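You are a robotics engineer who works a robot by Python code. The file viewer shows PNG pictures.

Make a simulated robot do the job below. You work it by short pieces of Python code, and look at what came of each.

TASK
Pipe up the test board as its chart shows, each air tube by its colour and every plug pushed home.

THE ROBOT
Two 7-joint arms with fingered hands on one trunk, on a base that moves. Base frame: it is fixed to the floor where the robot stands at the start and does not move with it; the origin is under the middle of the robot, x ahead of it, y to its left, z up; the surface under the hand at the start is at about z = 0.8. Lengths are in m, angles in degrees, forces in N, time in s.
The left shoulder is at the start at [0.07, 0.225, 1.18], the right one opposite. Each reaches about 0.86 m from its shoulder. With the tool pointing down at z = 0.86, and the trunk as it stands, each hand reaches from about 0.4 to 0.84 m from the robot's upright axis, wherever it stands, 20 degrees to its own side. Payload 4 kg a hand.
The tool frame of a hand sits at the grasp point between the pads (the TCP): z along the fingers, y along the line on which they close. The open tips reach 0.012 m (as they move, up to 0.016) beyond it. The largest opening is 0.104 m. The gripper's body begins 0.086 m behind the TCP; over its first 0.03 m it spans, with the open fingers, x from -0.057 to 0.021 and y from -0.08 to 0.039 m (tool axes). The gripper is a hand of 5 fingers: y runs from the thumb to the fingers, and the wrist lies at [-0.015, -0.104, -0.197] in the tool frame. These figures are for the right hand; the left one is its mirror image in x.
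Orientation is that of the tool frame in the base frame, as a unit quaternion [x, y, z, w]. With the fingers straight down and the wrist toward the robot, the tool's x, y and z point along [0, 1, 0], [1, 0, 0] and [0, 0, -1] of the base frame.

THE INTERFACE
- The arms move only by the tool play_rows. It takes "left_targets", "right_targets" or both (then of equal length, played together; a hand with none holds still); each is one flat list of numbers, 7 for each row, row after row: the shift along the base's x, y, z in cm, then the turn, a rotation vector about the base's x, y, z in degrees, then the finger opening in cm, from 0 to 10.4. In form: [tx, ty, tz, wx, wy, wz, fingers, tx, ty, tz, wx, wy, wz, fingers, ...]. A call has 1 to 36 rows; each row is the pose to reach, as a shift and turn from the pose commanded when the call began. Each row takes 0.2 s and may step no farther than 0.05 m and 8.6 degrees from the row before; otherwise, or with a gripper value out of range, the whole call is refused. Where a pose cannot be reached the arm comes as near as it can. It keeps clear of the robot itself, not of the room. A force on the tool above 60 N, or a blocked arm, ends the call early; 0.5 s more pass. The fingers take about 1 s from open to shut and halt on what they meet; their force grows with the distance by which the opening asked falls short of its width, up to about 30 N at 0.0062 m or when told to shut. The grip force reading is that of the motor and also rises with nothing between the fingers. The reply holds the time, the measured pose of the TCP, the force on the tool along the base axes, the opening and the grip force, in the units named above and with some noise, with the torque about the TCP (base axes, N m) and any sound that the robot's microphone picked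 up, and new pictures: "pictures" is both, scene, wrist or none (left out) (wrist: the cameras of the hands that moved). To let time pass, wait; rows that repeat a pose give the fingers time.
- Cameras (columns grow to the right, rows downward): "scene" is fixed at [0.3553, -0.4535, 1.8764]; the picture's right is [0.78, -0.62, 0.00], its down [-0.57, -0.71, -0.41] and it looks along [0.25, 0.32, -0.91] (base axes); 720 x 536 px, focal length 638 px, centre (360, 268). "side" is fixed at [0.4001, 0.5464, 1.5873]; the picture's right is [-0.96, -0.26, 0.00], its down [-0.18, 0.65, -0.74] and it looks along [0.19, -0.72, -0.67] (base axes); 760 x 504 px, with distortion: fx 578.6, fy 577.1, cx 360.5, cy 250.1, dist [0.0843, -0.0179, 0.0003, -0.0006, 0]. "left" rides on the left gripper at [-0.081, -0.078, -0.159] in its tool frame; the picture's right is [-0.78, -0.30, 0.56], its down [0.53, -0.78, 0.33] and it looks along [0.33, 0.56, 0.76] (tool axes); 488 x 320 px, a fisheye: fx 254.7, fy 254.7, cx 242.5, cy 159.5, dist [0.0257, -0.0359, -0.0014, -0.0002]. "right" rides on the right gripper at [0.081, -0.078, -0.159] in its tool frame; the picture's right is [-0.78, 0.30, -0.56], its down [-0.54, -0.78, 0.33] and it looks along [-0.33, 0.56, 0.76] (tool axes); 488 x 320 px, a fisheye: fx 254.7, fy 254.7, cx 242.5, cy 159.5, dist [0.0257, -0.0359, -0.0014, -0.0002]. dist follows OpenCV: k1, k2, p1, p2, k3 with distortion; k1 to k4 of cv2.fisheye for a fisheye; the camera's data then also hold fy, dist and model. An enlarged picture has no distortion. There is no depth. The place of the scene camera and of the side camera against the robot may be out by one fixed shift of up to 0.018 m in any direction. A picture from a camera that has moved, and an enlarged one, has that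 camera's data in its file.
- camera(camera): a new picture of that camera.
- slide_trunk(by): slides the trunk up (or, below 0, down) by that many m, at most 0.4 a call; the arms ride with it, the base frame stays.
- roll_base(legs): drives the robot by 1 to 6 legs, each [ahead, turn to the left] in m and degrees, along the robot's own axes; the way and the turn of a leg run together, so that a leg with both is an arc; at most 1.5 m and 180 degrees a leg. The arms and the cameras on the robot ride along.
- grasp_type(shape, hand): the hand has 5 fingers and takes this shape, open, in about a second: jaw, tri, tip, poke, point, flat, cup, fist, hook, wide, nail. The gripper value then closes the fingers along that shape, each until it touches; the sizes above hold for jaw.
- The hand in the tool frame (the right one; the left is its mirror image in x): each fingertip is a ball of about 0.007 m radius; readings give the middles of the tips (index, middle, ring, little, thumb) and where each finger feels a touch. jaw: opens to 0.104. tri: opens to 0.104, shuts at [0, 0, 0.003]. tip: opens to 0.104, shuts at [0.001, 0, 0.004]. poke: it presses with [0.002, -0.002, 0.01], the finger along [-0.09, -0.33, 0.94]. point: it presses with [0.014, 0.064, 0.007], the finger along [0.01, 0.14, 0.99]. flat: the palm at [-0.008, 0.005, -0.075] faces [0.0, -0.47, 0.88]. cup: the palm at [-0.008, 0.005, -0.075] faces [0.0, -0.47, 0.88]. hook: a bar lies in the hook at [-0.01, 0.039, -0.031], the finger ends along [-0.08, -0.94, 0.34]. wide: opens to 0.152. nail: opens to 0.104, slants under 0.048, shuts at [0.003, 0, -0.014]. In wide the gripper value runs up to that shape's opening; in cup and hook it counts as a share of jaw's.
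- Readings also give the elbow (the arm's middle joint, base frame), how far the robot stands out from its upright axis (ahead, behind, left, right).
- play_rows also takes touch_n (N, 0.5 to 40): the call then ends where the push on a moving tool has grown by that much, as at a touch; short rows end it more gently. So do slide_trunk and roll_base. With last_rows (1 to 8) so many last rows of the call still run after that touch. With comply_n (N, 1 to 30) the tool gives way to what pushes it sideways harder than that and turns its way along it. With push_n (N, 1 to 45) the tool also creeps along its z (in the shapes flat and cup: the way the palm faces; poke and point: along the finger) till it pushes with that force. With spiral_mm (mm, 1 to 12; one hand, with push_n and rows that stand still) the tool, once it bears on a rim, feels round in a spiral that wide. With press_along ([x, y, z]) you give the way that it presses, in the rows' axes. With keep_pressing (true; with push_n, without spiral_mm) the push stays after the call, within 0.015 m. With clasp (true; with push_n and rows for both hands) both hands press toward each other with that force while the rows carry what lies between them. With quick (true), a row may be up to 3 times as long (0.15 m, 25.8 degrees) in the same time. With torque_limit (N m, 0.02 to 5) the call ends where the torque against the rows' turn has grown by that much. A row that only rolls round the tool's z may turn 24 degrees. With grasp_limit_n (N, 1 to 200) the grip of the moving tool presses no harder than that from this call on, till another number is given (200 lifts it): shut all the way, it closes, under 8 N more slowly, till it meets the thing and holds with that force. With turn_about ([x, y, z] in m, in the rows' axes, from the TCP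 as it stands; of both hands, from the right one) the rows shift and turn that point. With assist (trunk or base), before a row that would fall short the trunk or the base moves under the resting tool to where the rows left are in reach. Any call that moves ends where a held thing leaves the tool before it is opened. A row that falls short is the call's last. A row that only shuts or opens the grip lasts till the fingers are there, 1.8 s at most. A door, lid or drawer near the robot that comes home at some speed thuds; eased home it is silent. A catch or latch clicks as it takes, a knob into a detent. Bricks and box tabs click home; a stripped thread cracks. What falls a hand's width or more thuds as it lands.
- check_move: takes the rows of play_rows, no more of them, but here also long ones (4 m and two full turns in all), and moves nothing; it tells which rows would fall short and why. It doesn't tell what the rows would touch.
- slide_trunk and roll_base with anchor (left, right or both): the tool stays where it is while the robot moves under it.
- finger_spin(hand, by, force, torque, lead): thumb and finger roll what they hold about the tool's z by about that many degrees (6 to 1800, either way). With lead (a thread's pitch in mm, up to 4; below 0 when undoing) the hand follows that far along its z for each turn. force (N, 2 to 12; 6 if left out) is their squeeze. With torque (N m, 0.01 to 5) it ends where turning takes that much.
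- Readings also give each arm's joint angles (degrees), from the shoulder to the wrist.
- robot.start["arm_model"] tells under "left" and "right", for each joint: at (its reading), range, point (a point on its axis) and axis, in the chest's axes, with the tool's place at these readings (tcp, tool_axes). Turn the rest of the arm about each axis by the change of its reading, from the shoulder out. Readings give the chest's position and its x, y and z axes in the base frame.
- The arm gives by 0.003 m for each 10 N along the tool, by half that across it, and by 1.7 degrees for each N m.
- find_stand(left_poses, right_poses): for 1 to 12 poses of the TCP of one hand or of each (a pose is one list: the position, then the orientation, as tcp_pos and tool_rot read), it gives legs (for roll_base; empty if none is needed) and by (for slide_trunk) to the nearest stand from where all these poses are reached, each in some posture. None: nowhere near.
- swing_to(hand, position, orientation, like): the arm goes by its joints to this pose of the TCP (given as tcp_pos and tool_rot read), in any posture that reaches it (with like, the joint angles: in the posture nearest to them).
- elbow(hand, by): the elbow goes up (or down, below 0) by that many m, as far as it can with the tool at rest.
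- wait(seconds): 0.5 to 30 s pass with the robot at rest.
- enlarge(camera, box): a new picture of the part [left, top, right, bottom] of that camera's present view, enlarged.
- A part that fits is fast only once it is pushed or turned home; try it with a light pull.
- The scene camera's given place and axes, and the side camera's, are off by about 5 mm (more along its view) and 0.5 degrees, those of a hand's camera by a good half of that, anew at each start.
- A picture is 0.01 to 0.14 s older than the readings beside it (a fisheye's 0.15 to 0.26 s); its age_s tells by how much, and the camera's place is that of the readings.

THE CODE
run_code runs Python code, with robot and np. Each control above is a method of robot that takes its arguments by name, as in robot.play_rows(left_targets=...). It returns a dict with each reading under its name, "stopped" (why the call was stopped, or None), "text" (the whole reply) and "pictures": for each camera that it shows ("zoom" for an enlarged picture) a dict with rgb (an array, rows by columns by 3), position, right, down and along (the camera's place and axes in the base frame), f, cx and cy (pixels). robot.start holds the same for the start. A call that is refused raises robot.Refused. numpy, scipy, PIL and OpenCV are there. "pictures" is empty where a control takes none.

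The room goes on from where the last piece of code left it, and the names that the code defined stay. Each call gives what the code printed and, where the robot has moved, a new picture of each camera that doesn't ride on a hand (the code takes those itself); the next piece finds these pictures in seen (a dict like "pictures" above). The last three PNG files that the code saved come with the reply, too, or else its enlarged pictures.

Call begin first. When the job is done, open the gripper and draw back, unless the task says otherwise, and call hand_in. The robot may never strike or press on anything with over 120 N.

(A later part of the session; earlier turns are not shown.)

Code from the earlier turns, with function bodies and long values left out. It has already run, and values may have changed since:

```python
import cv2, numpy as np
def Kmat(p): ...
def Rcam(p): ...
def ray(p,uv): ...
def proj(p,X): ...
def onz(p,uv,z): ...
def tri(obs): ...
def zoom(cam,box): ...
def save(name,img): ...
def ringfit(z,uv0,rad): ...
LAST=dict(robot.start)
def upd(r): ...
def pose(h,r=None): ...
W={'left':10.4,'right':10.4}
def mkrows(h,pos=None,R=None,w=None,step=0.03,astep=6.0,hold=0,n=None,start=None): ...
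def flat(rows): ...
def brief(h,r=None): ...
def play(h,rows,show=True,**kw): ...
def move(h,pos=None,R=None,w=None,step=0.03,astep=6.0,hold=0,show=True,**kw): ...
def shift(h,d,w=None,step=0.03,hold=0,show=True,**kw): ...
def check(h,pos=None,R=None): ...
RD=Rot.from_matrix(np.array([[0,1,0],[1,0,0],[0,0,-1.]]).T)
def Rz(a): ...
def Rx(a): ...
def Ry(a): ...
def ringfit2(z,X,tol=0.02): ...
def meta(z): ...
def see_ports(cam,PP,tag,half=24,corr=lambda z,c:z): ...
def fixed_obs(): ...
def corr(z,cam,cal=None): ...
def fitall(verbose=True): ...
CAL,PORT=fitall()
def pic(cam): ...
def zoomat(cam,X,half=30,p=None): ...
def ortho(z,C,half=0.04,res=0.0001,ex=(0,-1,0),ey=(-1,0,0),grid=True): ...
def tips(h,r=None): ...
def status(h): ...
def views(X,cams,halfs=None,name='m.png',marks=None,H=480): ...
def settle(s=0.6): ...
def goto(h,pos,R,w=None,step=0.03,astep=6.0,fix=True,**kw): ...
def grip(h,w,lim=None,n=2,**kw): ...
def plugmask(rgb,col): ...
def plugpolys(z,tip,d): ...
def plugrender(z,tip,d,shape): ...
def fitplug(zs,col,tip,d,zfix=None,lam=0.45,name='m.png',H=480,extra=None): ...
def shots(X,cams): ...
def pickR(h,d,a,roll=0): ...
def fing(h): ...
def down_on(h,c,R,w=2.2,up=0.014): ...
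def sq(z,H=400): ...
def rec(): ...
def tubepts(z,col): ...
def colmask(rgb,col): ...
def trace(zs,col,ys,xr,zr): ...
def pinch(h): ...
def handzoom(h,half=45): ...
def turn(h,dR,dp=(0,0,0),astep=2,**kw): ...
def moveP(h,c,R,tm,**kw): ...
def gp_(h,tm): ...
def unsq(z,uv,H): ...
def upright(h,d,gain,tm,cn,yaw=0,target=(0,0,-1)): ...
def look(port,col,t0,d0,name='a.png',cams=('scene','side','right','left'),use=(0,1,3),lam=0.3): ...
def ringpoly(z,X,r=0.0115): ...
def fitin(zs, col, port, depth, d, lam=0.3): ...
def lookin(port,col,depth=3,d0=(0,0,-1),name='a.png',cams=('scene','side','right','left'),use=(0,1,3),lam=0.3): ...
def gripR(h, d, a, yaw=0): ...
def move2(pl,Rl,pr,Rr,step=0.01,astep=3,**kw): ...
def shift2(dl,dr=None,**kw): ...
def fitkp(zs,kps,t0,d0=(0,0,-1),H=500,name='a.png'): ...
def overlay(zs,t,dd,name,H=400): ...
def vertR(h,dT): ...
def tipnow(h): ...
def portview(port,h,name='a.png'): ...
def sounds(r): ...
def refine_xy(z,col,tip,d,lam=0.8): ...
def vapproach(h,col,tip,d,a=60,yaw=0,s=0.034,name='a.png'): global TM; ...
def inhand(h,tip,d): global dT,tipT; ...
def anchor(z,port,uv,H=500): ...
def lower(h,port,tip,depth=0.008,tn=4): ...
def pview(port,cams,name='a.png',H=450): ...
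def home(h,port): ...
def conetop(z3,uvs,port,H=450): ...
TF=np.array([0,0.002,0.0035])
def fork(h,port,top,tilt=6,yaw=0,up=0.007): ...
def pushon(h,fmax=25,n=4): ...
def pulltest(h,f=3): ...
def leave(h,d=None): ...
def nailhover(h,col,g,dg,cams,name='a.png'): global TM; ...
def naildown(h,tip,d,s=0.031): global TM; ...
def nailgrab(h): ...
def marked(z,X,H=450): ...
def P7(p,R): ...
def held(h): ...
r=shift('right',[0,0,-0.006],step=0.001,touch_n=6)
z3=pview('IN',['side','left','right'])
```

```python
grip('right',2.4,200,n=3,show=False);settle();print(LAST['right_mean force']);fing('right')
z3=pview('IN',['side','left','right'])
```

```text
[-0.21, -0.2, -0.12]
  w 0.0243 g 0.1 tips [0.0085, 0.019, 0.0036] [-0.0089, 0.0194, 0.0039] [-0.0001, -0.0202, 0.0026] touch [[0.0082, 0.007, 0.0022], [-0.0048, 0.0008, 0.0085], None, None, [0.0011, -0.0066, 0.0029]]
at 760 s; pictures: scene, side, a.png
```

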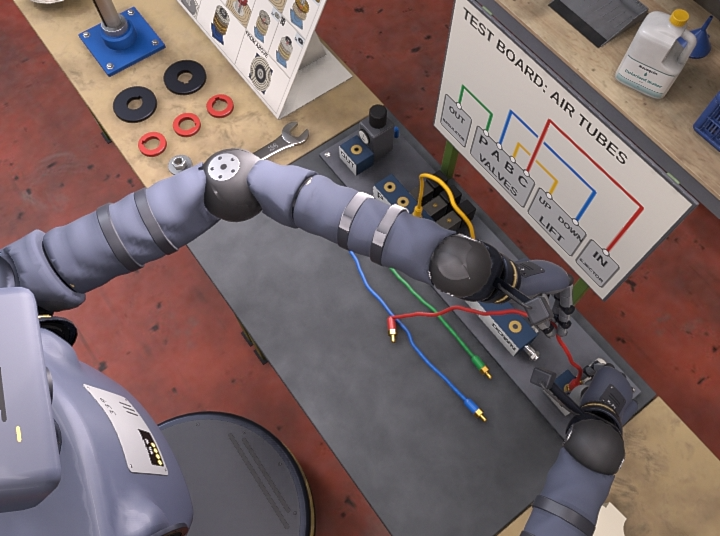

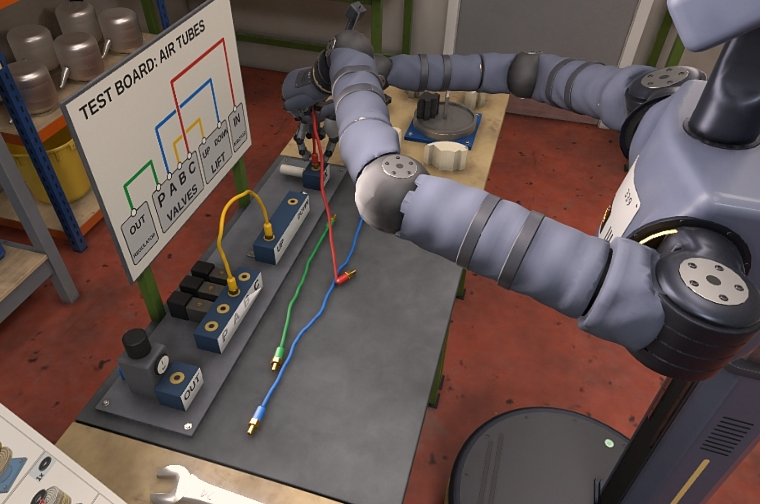

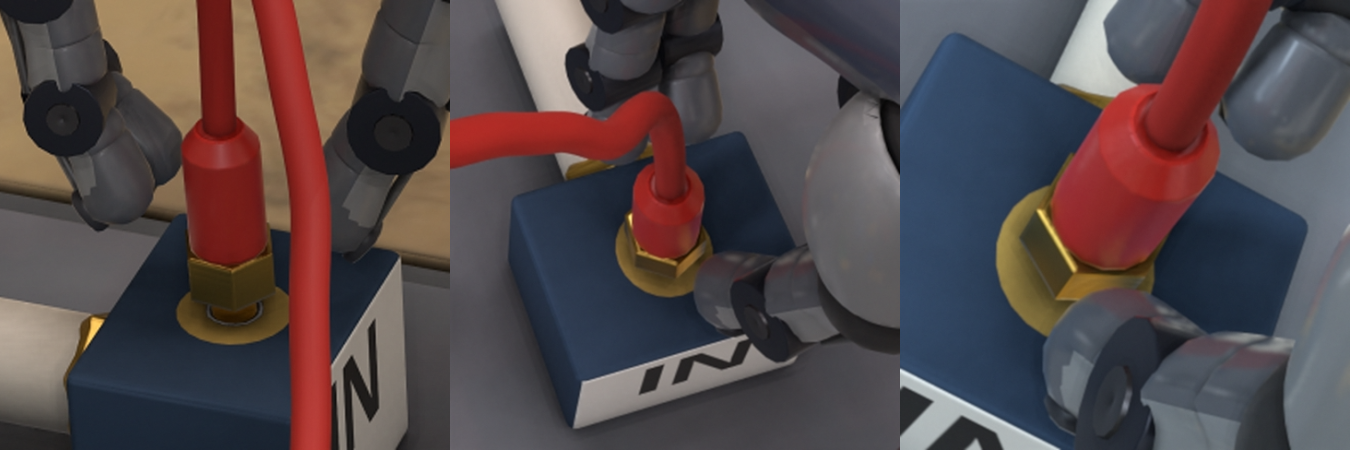

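```python
v=conetop(z3,[(0,(220,132)),(1,(221,184)),(2,(272,125))],'IN')
R=Rz(25)*Rx(6)*RD
print(check('right',PORT['IN']+[0,0,0.056]-R.apply(TF),R).split('\n')[0])
goto('left',np.array([0.73,-0.375,1.025]),Rx(-30)*RD,step=0.004,astep=1.5,fix=False)
shift('right',[0,0.002,0.018],step=0.004,show=False)
R=fork('right','IN',0.042,tilt=6,yaw=25,up=0.013);fing('right')
z3=pview('IN',['side','left','right'])
```

```text
cone top mm [ 0.2  3.8 40.8] depth 6.0 lean [0.004 0.092 0.996] [1.1, 0.8, 1.0]
every row is in reach
left t 762.4 p [ 0.7313 -0.3744  1.0252] z [-0.003 -0.5   -0.866] y [ 1.    -0.001 -0.003] F [-0.1, 0.0, -0.7] T [-0.01, 0.0, 0.03] w 0.0 g 7.1 stop None
right t 768.1 p [ 0.7609 -0.4726  0.9081] z [-0.045  0.1   -0.994] y [0.906 0.423 0.001] F [0.0, -1.0, 0.0] T [-0.05, -0.01, 0.02] w 0.0243 g 0.1 stop None
  w 0.0243 g 0.1 tips [0.0085, 0.019, 0.0036] [-0.0089, 0.0194, 0.0039] [-0.0001, -0.0202, 0.0026] touch [[0.0082, 0.007, 0.0022], [-0.0048, 0.0008, 0.0085], None, None, [0.0011, -0.0066, 0.0029]]
at 768 s; pictures: scene, side, a.png
```

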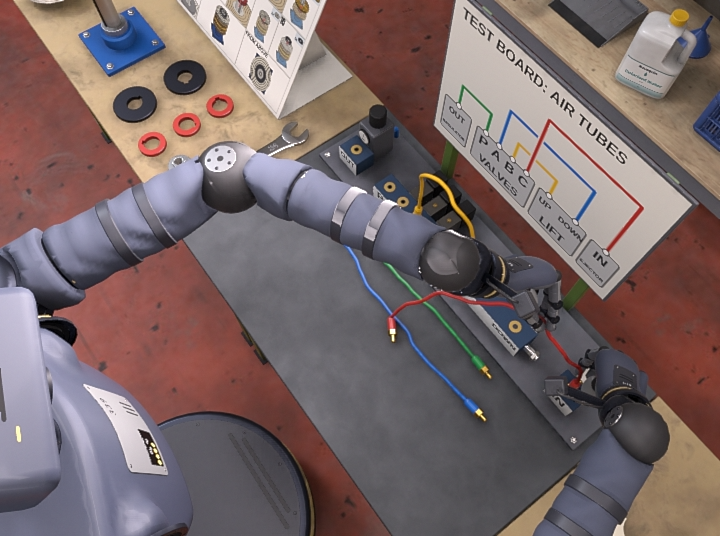

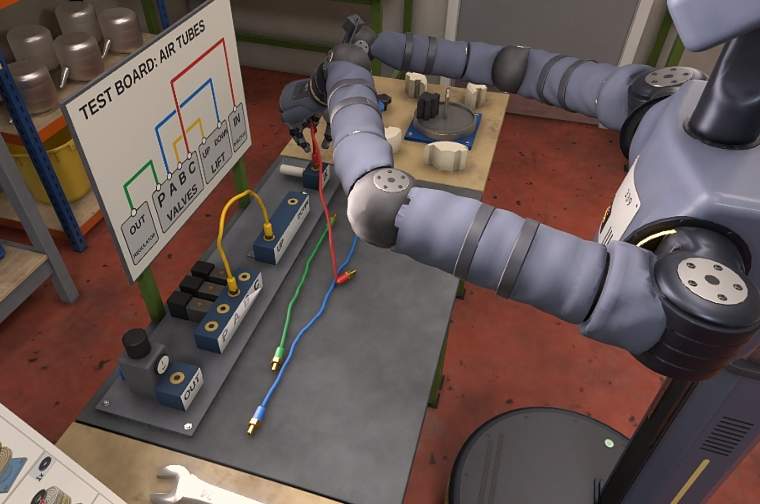

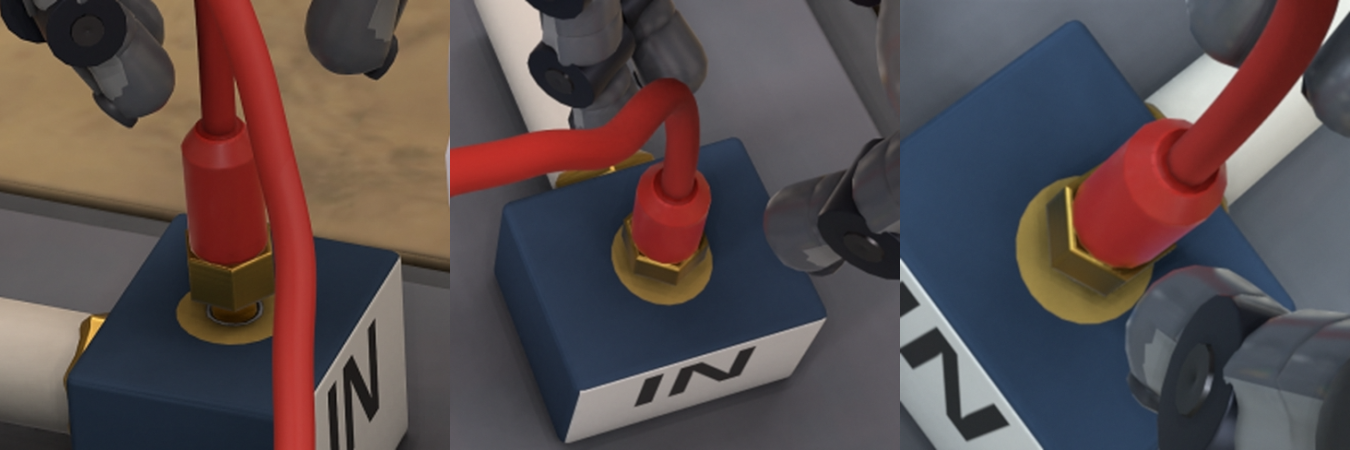

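```python
shift('right',[0.0005,0.0045,0],step=0.002,show=False);settle()
grip('right',0.1,25,n=3,show=False);settle();fing('right');print(LAST['right_mean force'])
shift('right',[-0.0005,-0.004,0],step=0.001,show=False);settle();print(pose('right')[0],LAST['right_mean force'])
r=shift('right',[0,0,-0.014],step=0.001,touch_n=5);settle();fing('right');print(LAST['right_mean force'],sounds(r))
z3=pview('IN',['side','left','right'])
```

```text
w 0.0001 g 24.7 tips [0.0103, 0.003, 0.0034] [-0.0089, -0.0018, 0.0009] [-0.0001, -0.0055, 0.0031] touch [[0.0082, 0.007, 0.0022], [-0.0048, 0.0008, 0.0085], None, None, [0.0011, -0.0066, 0.0029]]
[-1.26, 0.19, 1.39]
[ 0.7609 -0.4719  0.9088] [-0.96, 2.2, 2.66]
right t 775.9 p [ 0.7606 -0.4718  0.9084] z [-0.045  0.097 -0.994] y [0.908 0.419 0.   ] F [-0.1, 2.0, 2.6] T [0.01, 0.0, 0.01] w 0.0001 g 25.0 stop stopped in row 7 (right hand): the force on the tool changed by as much as was asked; the commanded pose now lies on the row's line, as far along as the tool got
  w 0.0001 g 25.1 tips [0.0103, 0.003, 0.0034] [-0.0089, -0.0018, 0.0009] [-0.0001, -0.0055, 0.0031] touch [[0.0082, 0.007, 0.0022], [-0.0048, 0.0008, 0.0085], None, None, [0.0011, -0.0066, 0.0029]]
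[-1.31, 1.56, 2.44] []
at 777 s; pictures: scene, side, a.png
```

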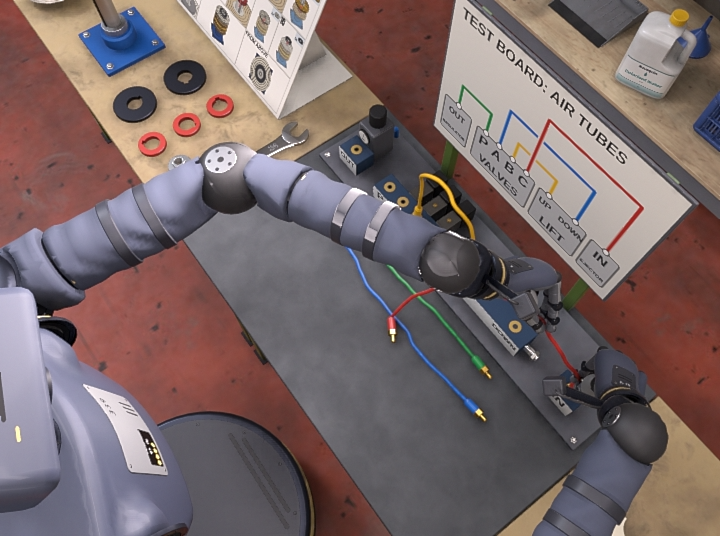

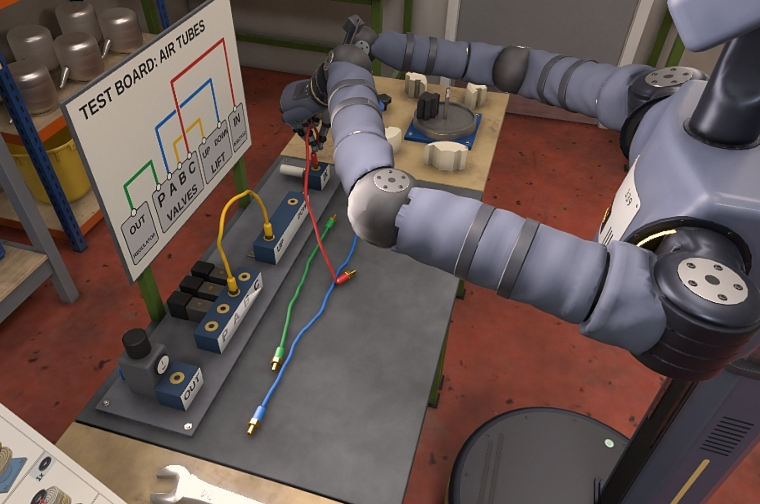

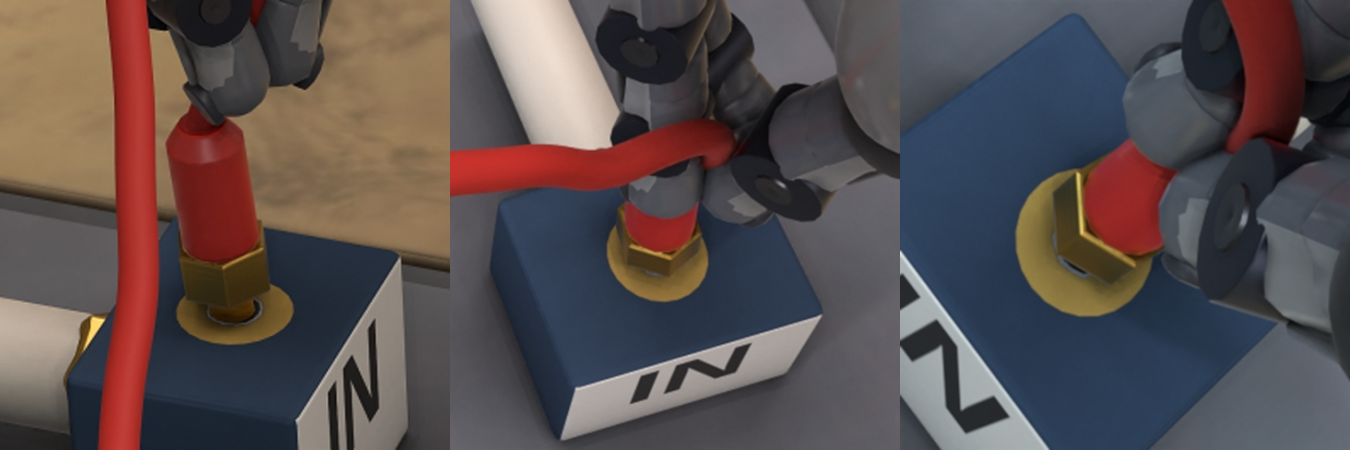

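```python
grip('right',0.6,25,n=3,show=False);settle();fing('right');print(LAST['right_mean force'])
grip('right',0.25,25,n=3,show=False);settle();fing('right');print(LAST['right_mean force'])
z3a=pview('IN',['side','left','right'],name='b.png')
r=shift('right',[0,0,-0.014],step=0.001,touch_n=4);settle();fing('right');print(LAST['right_mean force'],sounds(r))
z3=pview('IN',['side','left','right'])
```

```text
w 0.0059 g 0.0 tips [0.0091, 0.0097, 0.0044] [-0.0087, 0.0095, 0.0039] [0.0, -0.011, 0.003] touch [[0.0082, 0.007, 0.0022], [-0.0048, 0.0008, 0.0085], None, None, [0.0011, -0.0066, 0.0029]]
[-1.33, 0.35, 0.58]
  w 0.0005 g 1.8 tips [0.0088, 0.0077, 0.0037] [-0.0092, 0.0037, 0.0006] [0.001, -0.0036, 0.0018] touch [[0.0082, 0.007, 0.0022], [-0.0048, 0.0008, 0.0085], None, None, [0.0011, -0.0066, 0.0029]]
[-1.15, 0.63, 0.23]
right t 781.3 p [ 0.761  -0.4737  0.908 ] z [-0.043  0.096 -0.994] y [0.907 0.422 0.002] F [-1.8, 1.0, 1.8] T [-0.03, -0.01, 0.01] w 0.0028 g 0.1 stop stopped in row 1 (right hand): the held thing left the tool; the commanded pose is now the measured one
  w 0.004 g 0.1 tips [0.0103, 0.0098, 0.0042] [-0.0089, 0.0092, 0.0038] [0.0005, -0.0085, 0.0028] touch [[0.0082, 0.007, 0.0022], [-0.0048, 0.0008, 0.0085], None, None, [0.0011, -0.0066, 0.0029]]
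[-1.62, 0.42, 0.67] []
at 782 s; pictures: scene, side, b.png, a.png
```

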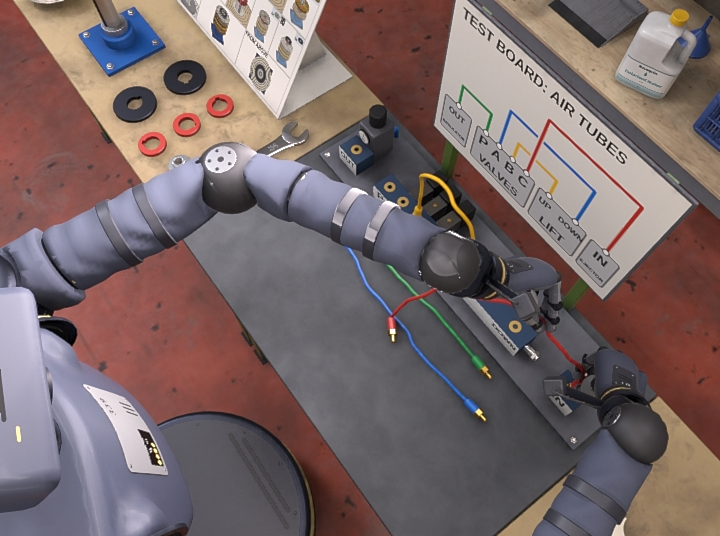

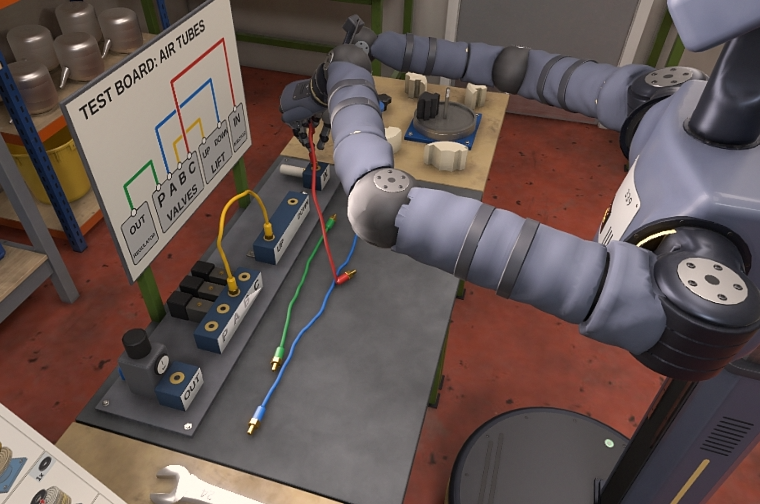

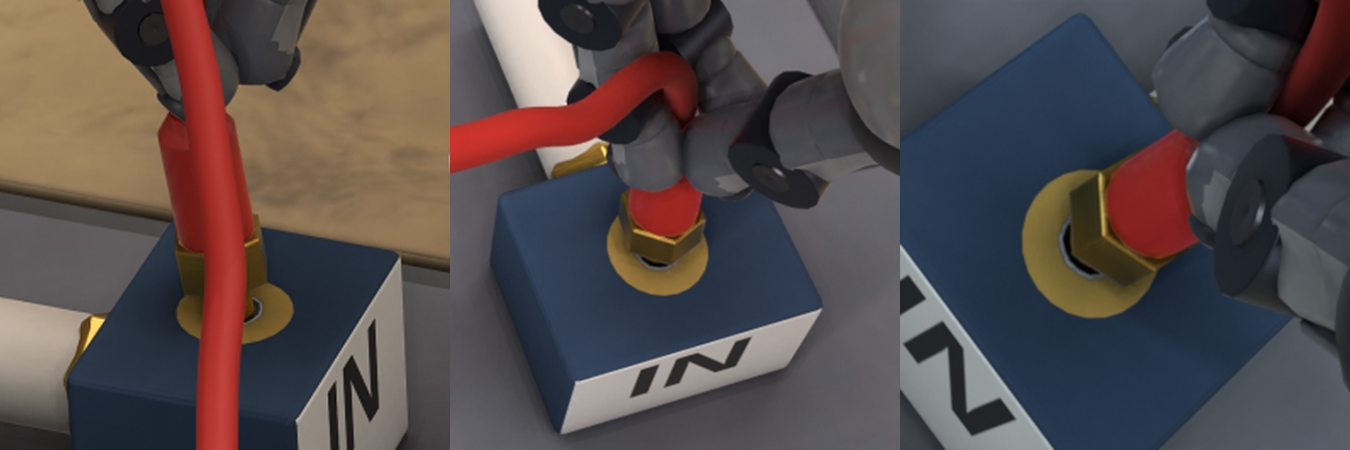

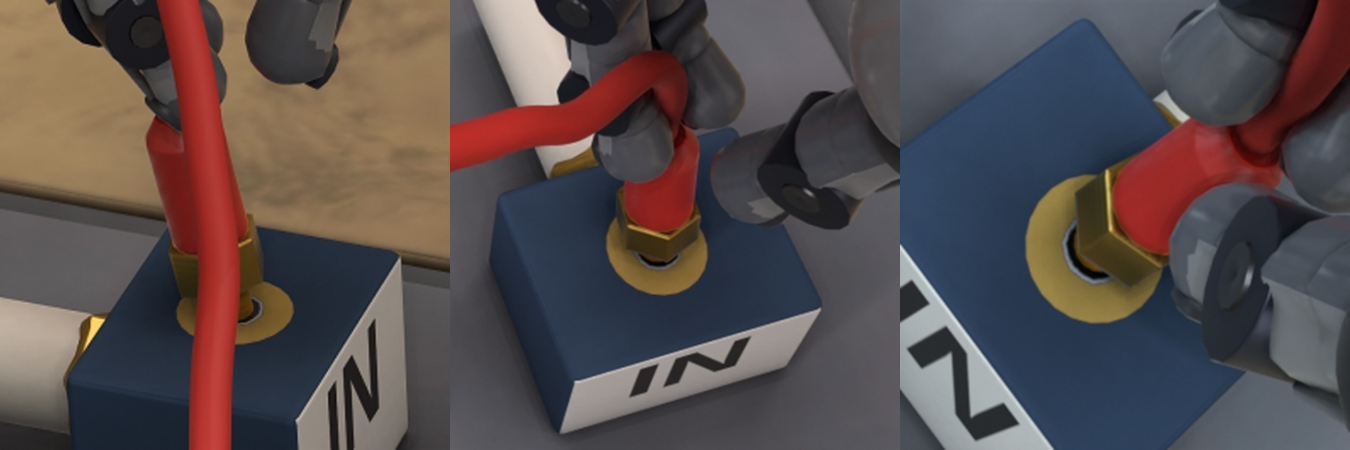

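```python
v=conetop(z3,[(0,(182,118)),(1,(219,135)),(2,(358,135))],'IN')
print('tips-port',((tips('right')[[0,1,4]]-PORT['IN'])*1000).round(1))
c=PORT['IN']+[0,0,0.06]
z4=[zoomat('scene',c,22),zoomat('side',c,22),zoomat('left',c,35),zoomat('right',c,55)]
save('b.png',np.hstack([sq(z,400) for z in z4]))
```

```text
cone top mm [ 8.8 -0.2 40.2] depth 5.8 lean [ 0.214 -0.004  0.977] [1.5, 0.4, 1.5]
tips-port [[ 3.1 11.4 55.2]
 [10.6 -6.2 53.5]
 [-9.4 -5.3 55.5]]
at 782 s; pictures: b.png
```

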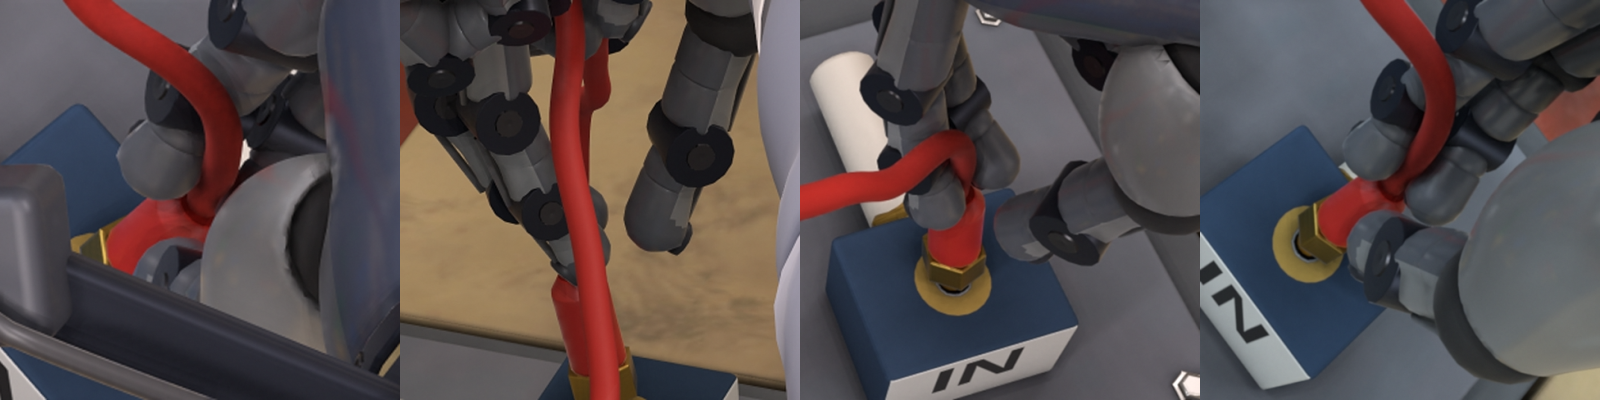

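```python
shift('right',[-0.0075,-0.001,0],step=0.001,show=False);settle();print(pose('right')[0],LAST['right_mean force'])
z3a=pview('IN',['side','left','right'],name='b.png')
r=shift('right',[0,0,-0.011],step=0.001,touch_n=4);settle();fing('right');print(LAST['right_mean force'],sounds(r))
print('tips-port',((tips('right')[[0,1,4]]-PORT['IN'])*1000).round(1))
z3=pview('IN',['side','left','right'])
```

```text
[ 0.7538 -0.4717  0.908 ] [-0.66, 0.42, 0.92]
right t 786.8 p [ 0.7544 -0.4722  0.9051] z [-0.037  0.097 -0.995] y [0.907 0.421 0.007] F [-0.8, 0.2, 1.4] T [0.02, -0.02, 0.01] w 0.003 g 0.0 stop stopped in row 8 (right hand): the force on the tool changed by as much as was asked; the commanded pose now lies on the row's line, as far along as the tool got
  w 0.003 g 0.1 tips [0.0091, 0.0083, 0.0041] [-0.0081, 0.0093, 0.005] [0.0005, -0.0085, 0.0028] touch [[0.0082, 0.007, 0.0022], [-0.0048, 0.0008, 0.0085], None, None, [0.0011, -0.0066, 0.0029]]
[-0.72, 0.4, 2.12] []
tips-port [[ -4.9  11.2  52.3]
 [  3.2  -3.8  49.6]
 [-16.5  -3.8  52.6]]
at 787 s; pictures: scene, side, b.png, a.png
```

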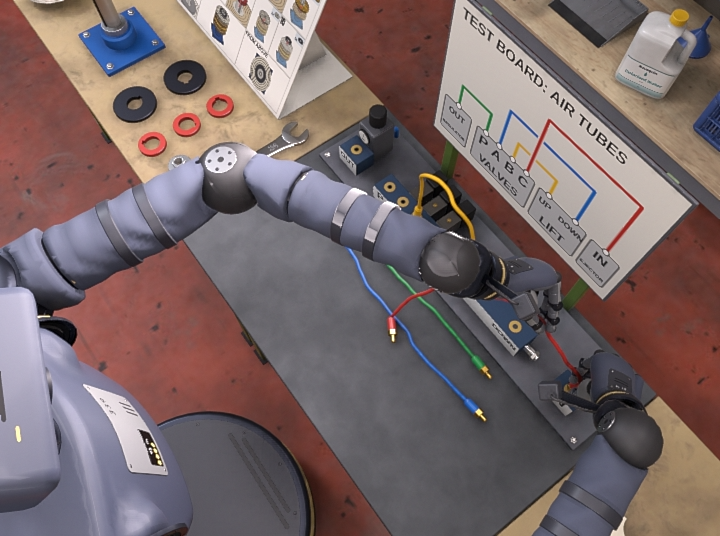

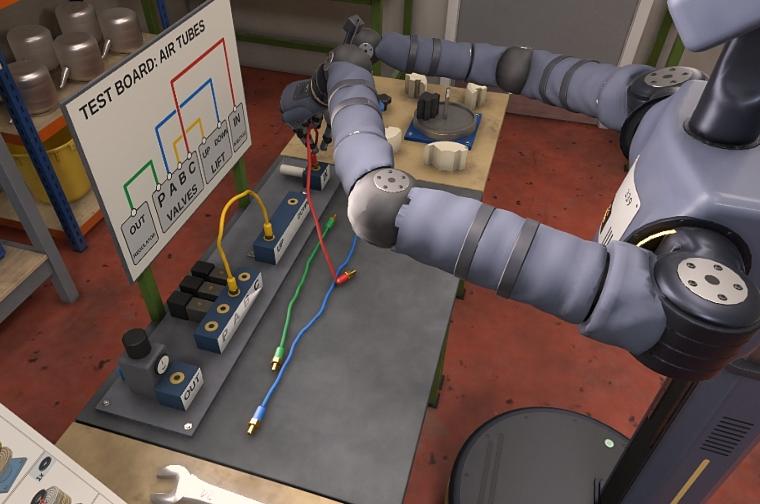

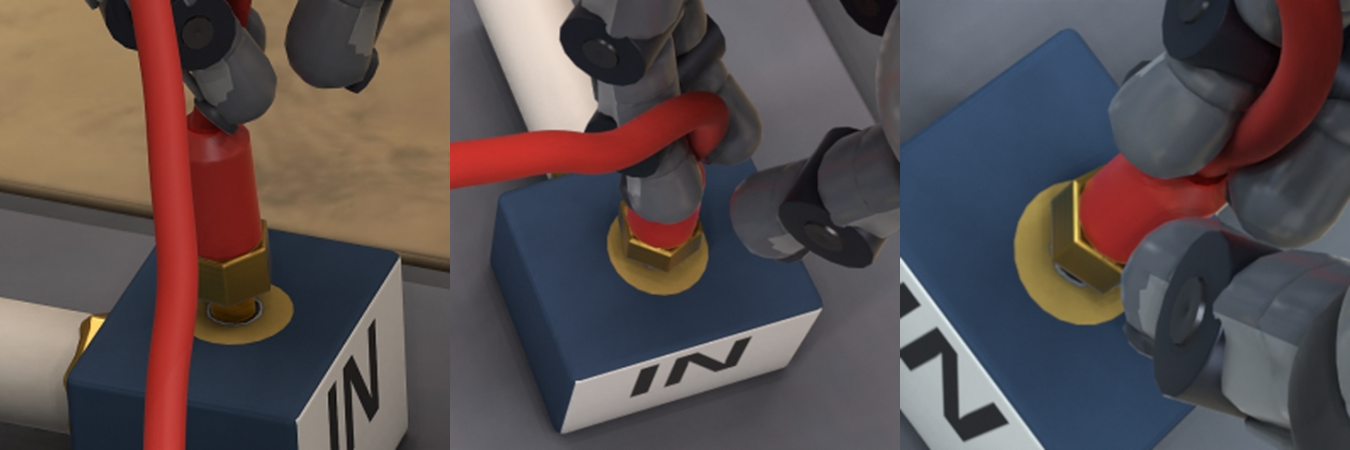

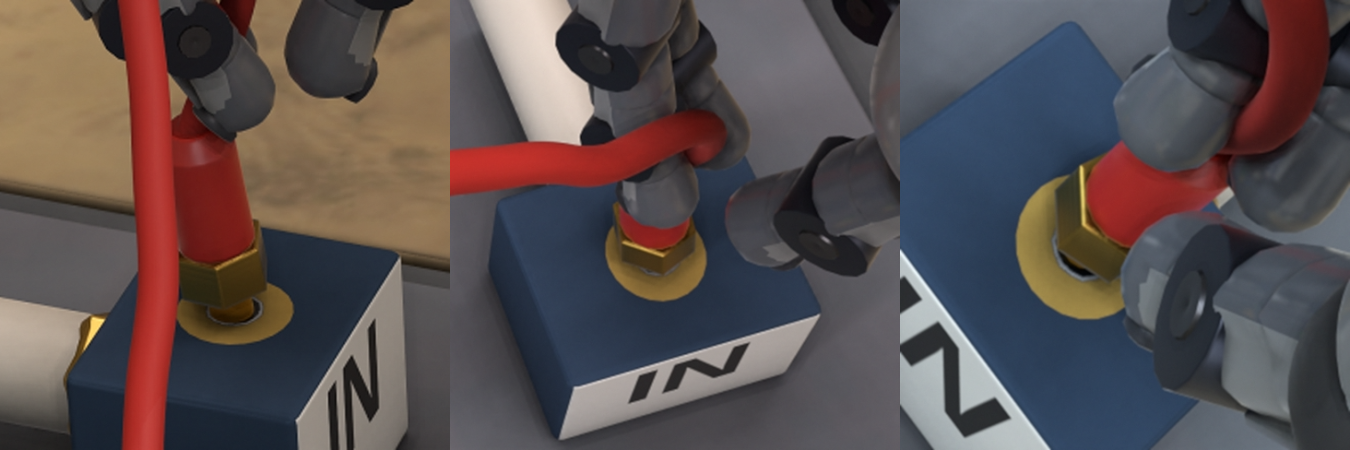

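```python
grip('right',0.1,25,n=3,show=False);settle();fing('right');print(pose('right')[0],LAST['right_mean force'])
print('tips-port',((tips('right')[[0,1,4]]-PORT['IN'])*1000).round(1))
def pv2(port,cams,h=0.041,name='a.png',H=450):
    c=PORT[port]+[0,0,0.018];z3=[zoomat(k,c,18 if k in('scene','side') else 22) for k in cams]
    out=[]
    for z in z3:
        q=dict(z);im=z['rgb'].copy()
        cs,_=cv2.findContours(plugrender(z,PORT[port]-[0,0,0.047-h],np.array([0,0,-1.]),im.shape[:2]),cv2.RETR_EXTERNAL,cv2.CHAIN_APPROX_NONE)
        cv2.drawContours(im,cs,-1,(0,255,255),1);q['rgb']=im;out.append(sq(q,H))
    save(name,np.hstack(out));return z3
z3=pv2('IN',['side','left','right'])
```

```text
w 0.0 g 25.0 tips [0.0096, 0.0024, 0.0017] [-0.0086, 0.0004, 0.002] [0.0008, -0.0003, 0.0024] touch [[0.0082, 0.007, 0.0022], [-0.0048, 0.0008, 0.0085], None, None, [0.0011, -0.0066, 0.0029]]
[ 0.7537 -0.474   0.9044] [-1.42, 1.37, 0.72]
tips-port [[-10.8   7.2  54.3]
 [ -4.9 -10.   52.1]
 [ -9.5  -1.8  52.6]]
at 789 s; pictures: scene, side, a.png
```

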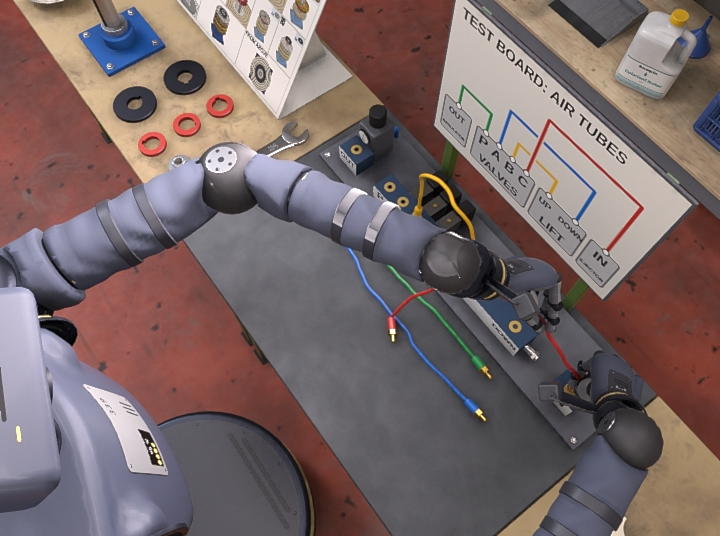

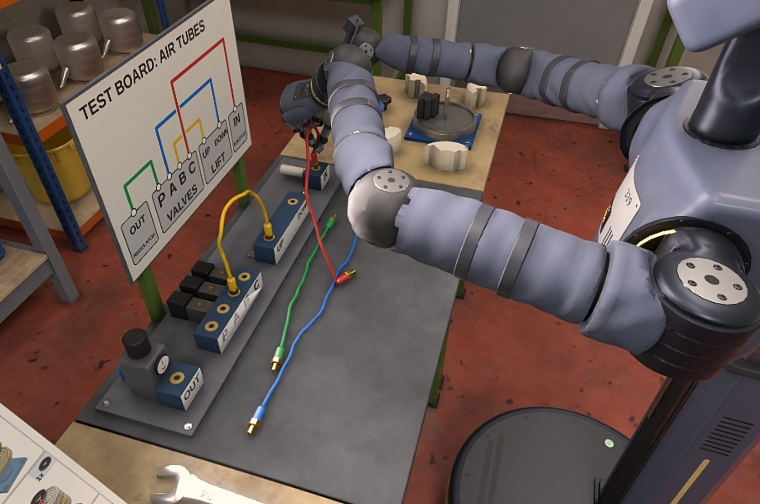

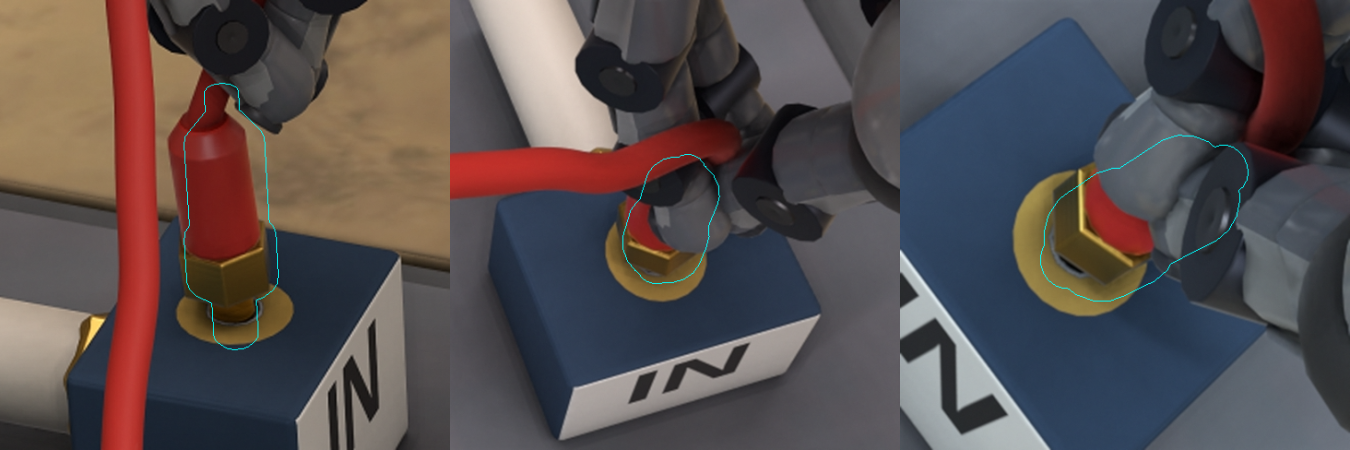

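```python
r=upd(robot.grasp_type(shape='tip',hand='right'));W['right']=10.4;settle();fing('right');print(LAST['right_mean force'],sounds(r))
z3=pv2('IN',['side','left','right'])
```

```text
w 0.0973 g 0.1 tips [-0.0011, 0.0583, 0.0022] [-0.0087, -0.0045, -0.0471] [0.0001, -0.0584, 0.0006] touch [[0.0082, 0.007, 0.0022], [-0.0048, 0.0008, 0.0085], None, None, [0.0011, -0.0066, 0.0029]]
[-0.02, 0.05, 0.11] []
at 791 s; pictures: scene, side, a.png
```

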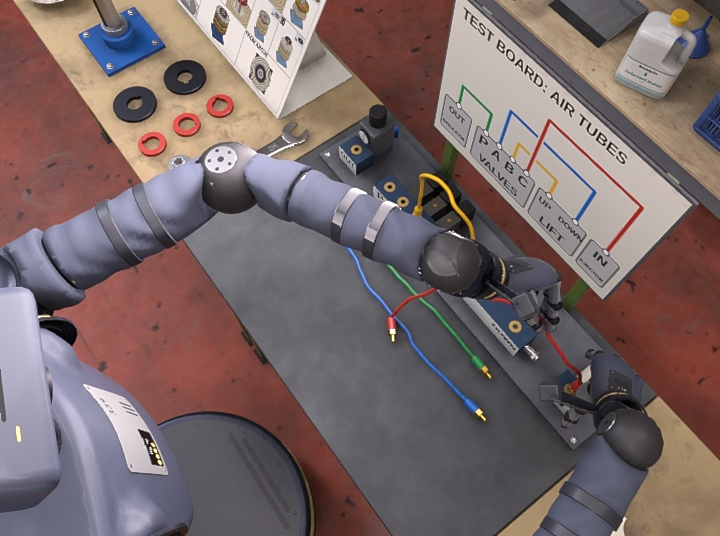

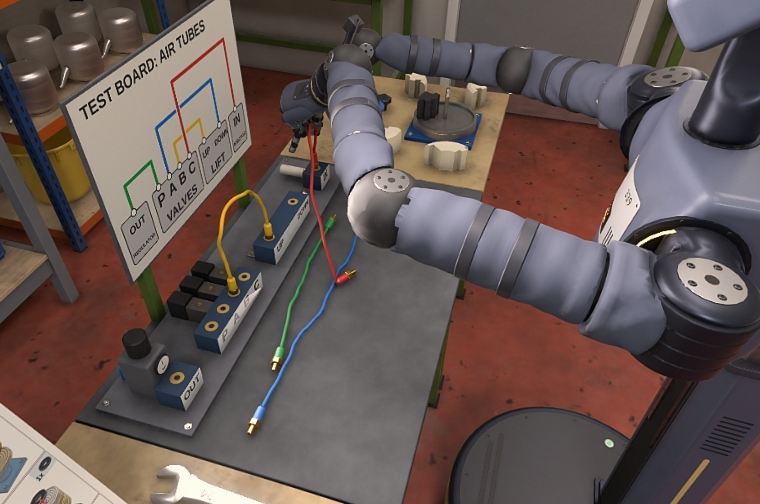

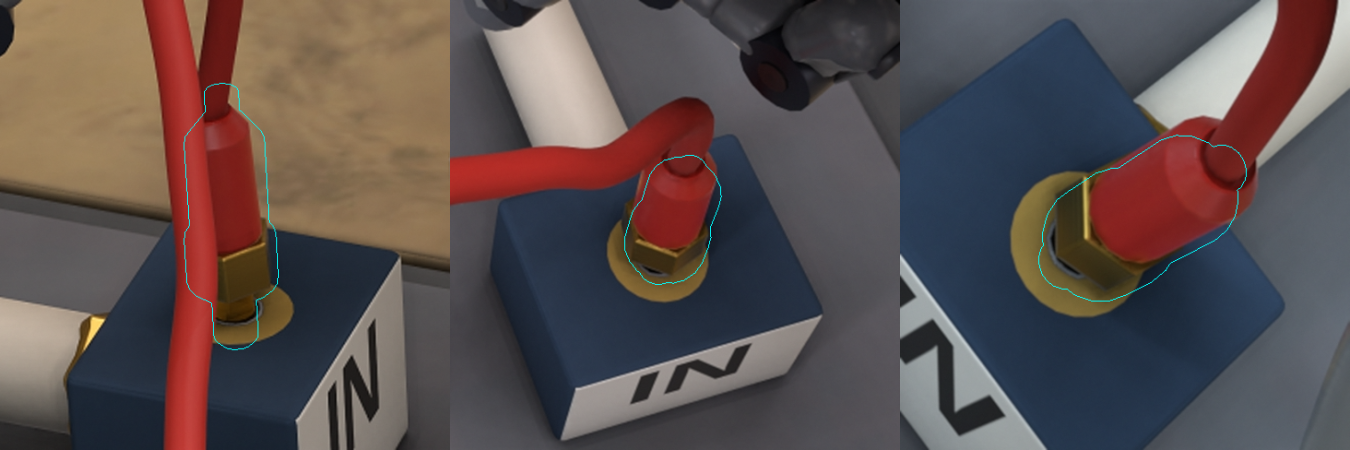

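```python
v=conetop(z3,[(0,(213,112)),(1,(234,160)),(2,(325,160))],'IN')
p,R=pose('right');shift('right',R.apply([-0.02,0,0])+[0.006,0,0.003],step=0.005,show=False)
r=upd(robot.grasp_type(shape='tri',hand='right'));grip('right',2.4,200,n=3,show=False)
R=Rz(25)*Rx(4)*RD
c=PORT['IN']+v*(0.056/v[2])*[1,1,0]*0.8+[0,0,0.056]
goto('right',c-R.apply(TF),R,step=0.004,astep=2)
grip('right',0.4,25,n=3,show=False);settle();fing('right');print(LAST['right_mean force'])
print('tips-port',((tips('right')[[0,1,4]]-PORT['IN'])*1000).round(1))
z3=pv2('IN',['side','left','right'])
```

```text
cone top mm [ 2.8 -0.3 42.1] depth 4.8 lean [ 0.066 -0.007  0.998] [1.1, 0.9, 0.6]
right t 800.3 p [ 0.7634 -0.4737  0.9085] z [-0.031  0.06  -0.998] y [ 0.906  0.423 -0.002] F [-0.4, 0.2, 1.1] T [-0.01, 0.01, 0.03] w 0.023 g 0.2 stop None
  w 0.0036 g 0.1 tips [0.0094, 0.0077, 0.0041] [-0.0088, 0.0102, 0.0037] [-0.0008, -0.0106, 0.0029] touch [[0.0082, 0.007, 0.0022], [-0.0048, 0.0008, 0.0085], None, None, [0.0011, -0.0066, 0.0029]]
[0.39, 0.16, 0.68]
tips-port [[ 4.1  9.6 55.5]
 [14.  -5.8 54.7]
 [-8.2 -7.4 56. ]]
at 802 s; pictures: scene, side, a.png
```

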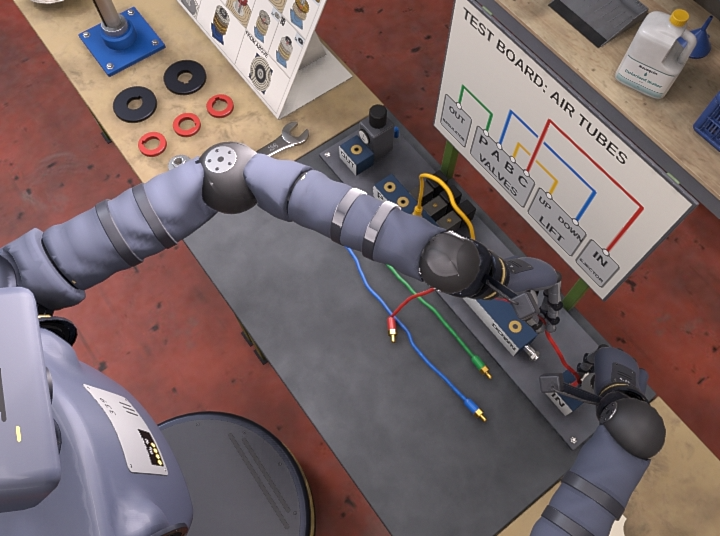

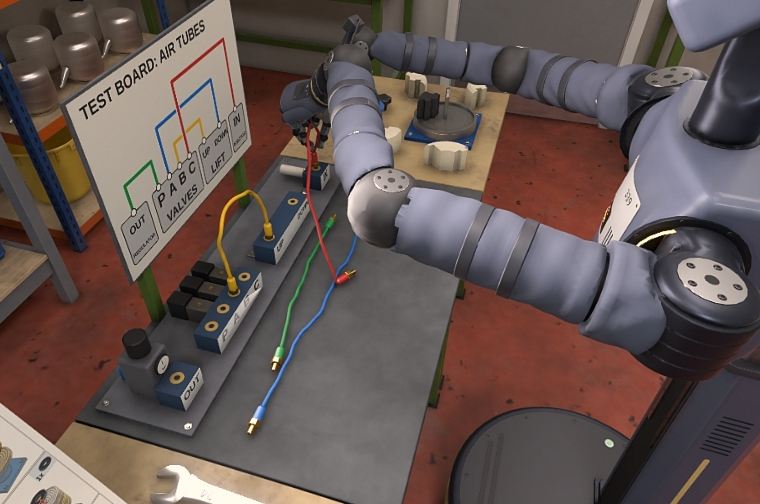

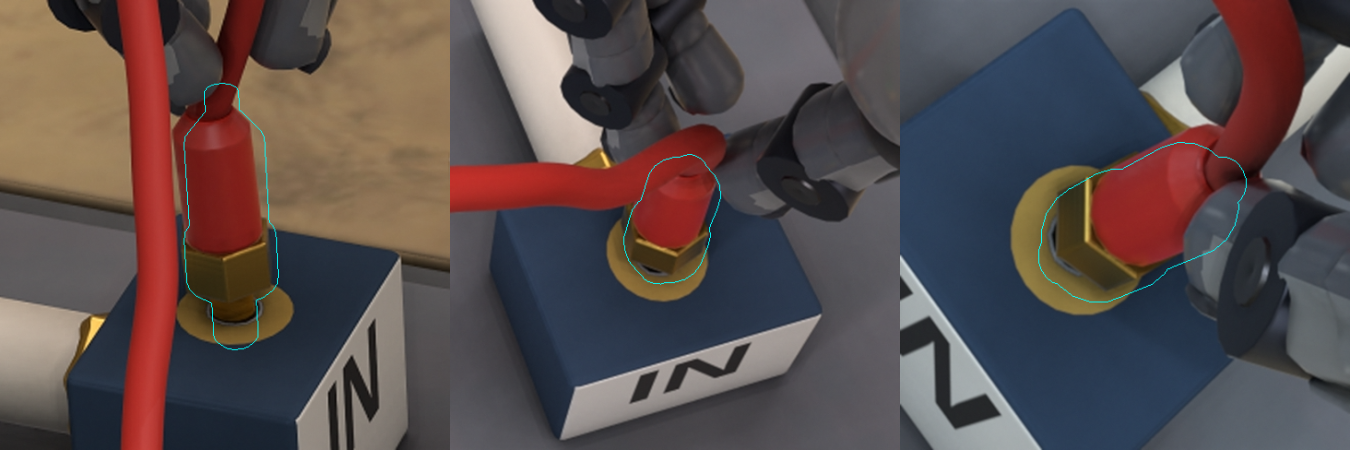

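```python
shift('right',[-0.001,0.001,0],step=0.001,show=False);settle()
r=shift('right',[0,0,-0.015],step=0.001,touch_n=4);settle();fing('right');print(LAST['right_mean force'],sounds(r))
def tp(h,port): print('tips-port',((tips(h)[[0,1,4]]-PORT[port])*1000).round(1).tolist())
tp('right','IN')
z3=pv2('IN',['side','left','right'])
```

```text
right t 807.4 p [ 0.763  -0.4732  0.8977] z [-0.029  0.059 -0.998] y [ 0.906  0.423 -0.001] F [0.1, 0.2, 1.9] T [-0.04, -0.03, -0.02] w 0.0037 g 0.0 stop stopped in row 16 (right hand): the force on the tool changed by as much as was asked; the commanded pose now lies on the row's line, as far along as the tool got
  w 0.0042 g 0.0 tips [0.0088, 0.0089, 0.0039] [-0.0096, 0.0092, 0.0043] [-0.0008, -0.0106, 0.0029] touch [None, [-0.0073, 0.0071, 0.0119], None, None, None]
[0.44, -0.21, 2.42] []
tips-port [[2.9, 11.3, 44.0], [10.9, -5.2, 42.4], [-10.7, -5.7, 44.4]]
at 808 s; pictures: scene, side, a.png
```

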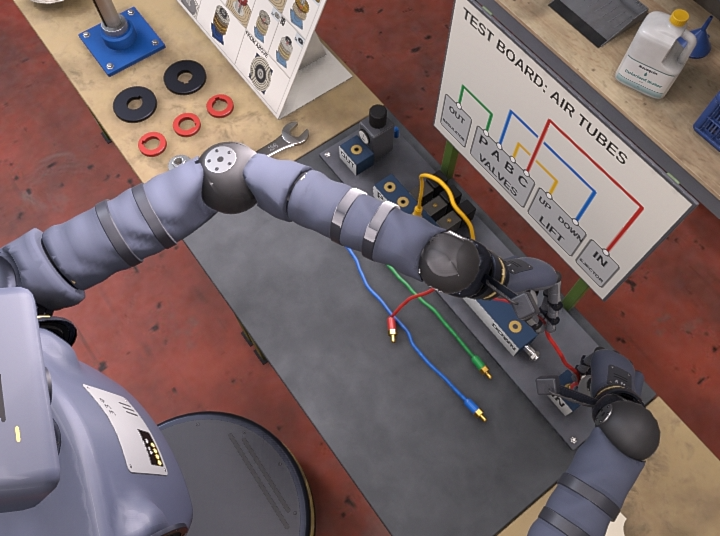

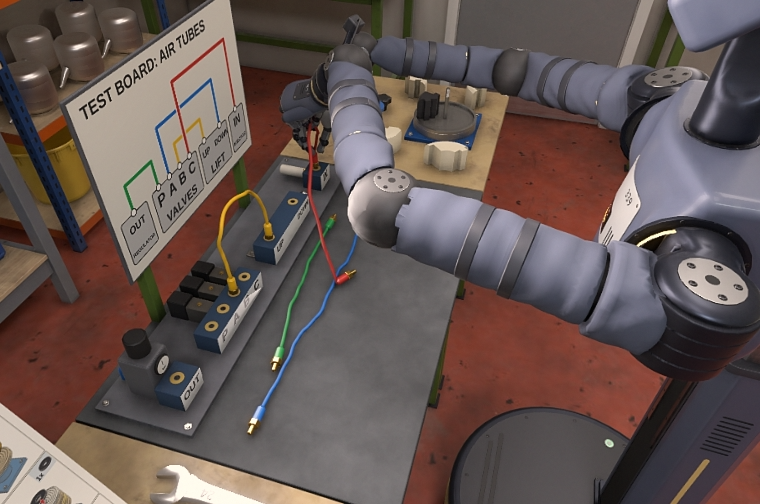

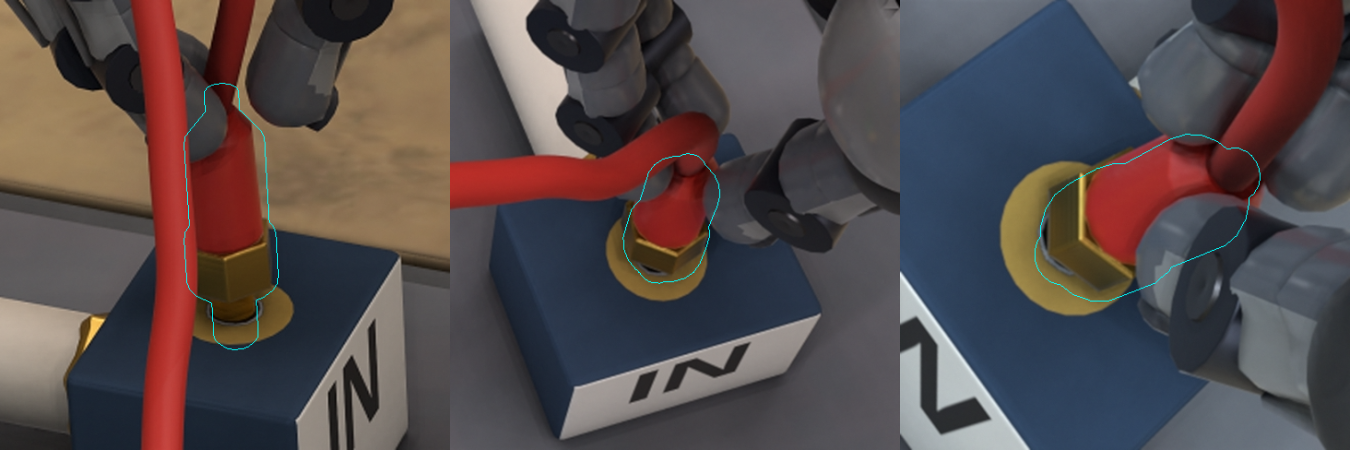

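```python
s=pushon('right');tp('right','IN')
z3=pv2('IN',['side','left','right'],h=0.034)
```

```text
[ 0.7636 -0.4718  0.8967] [1.02, -1.32, 7.1] []
[ 0.7631 -0.4722  0.8962] [1.26, -1.19, 12.91] []
[ 0.7641 -0.4711  0.8948] [1.49, -1.92, 17.37] []
[ 0.7647 -0.4719  0.8948] [1.82, -2.88, 23.74] []
  w 0.0046 g 0.1 tips [0.0088, 0.0089, 0.0039] [-0.0096, 0.0079, 0.0029] [-0.0008, -0.0106, 0.0029] touch [None, [-0.0069, 0.006, 0.0108], None, None, None]
tips-port [[6.5, 11.4, 42.2], [13.3, -5.8, 42.0], [-7.1, -5.5, 42.2]]
at 817 s; pictures: scene, side, a.png
```

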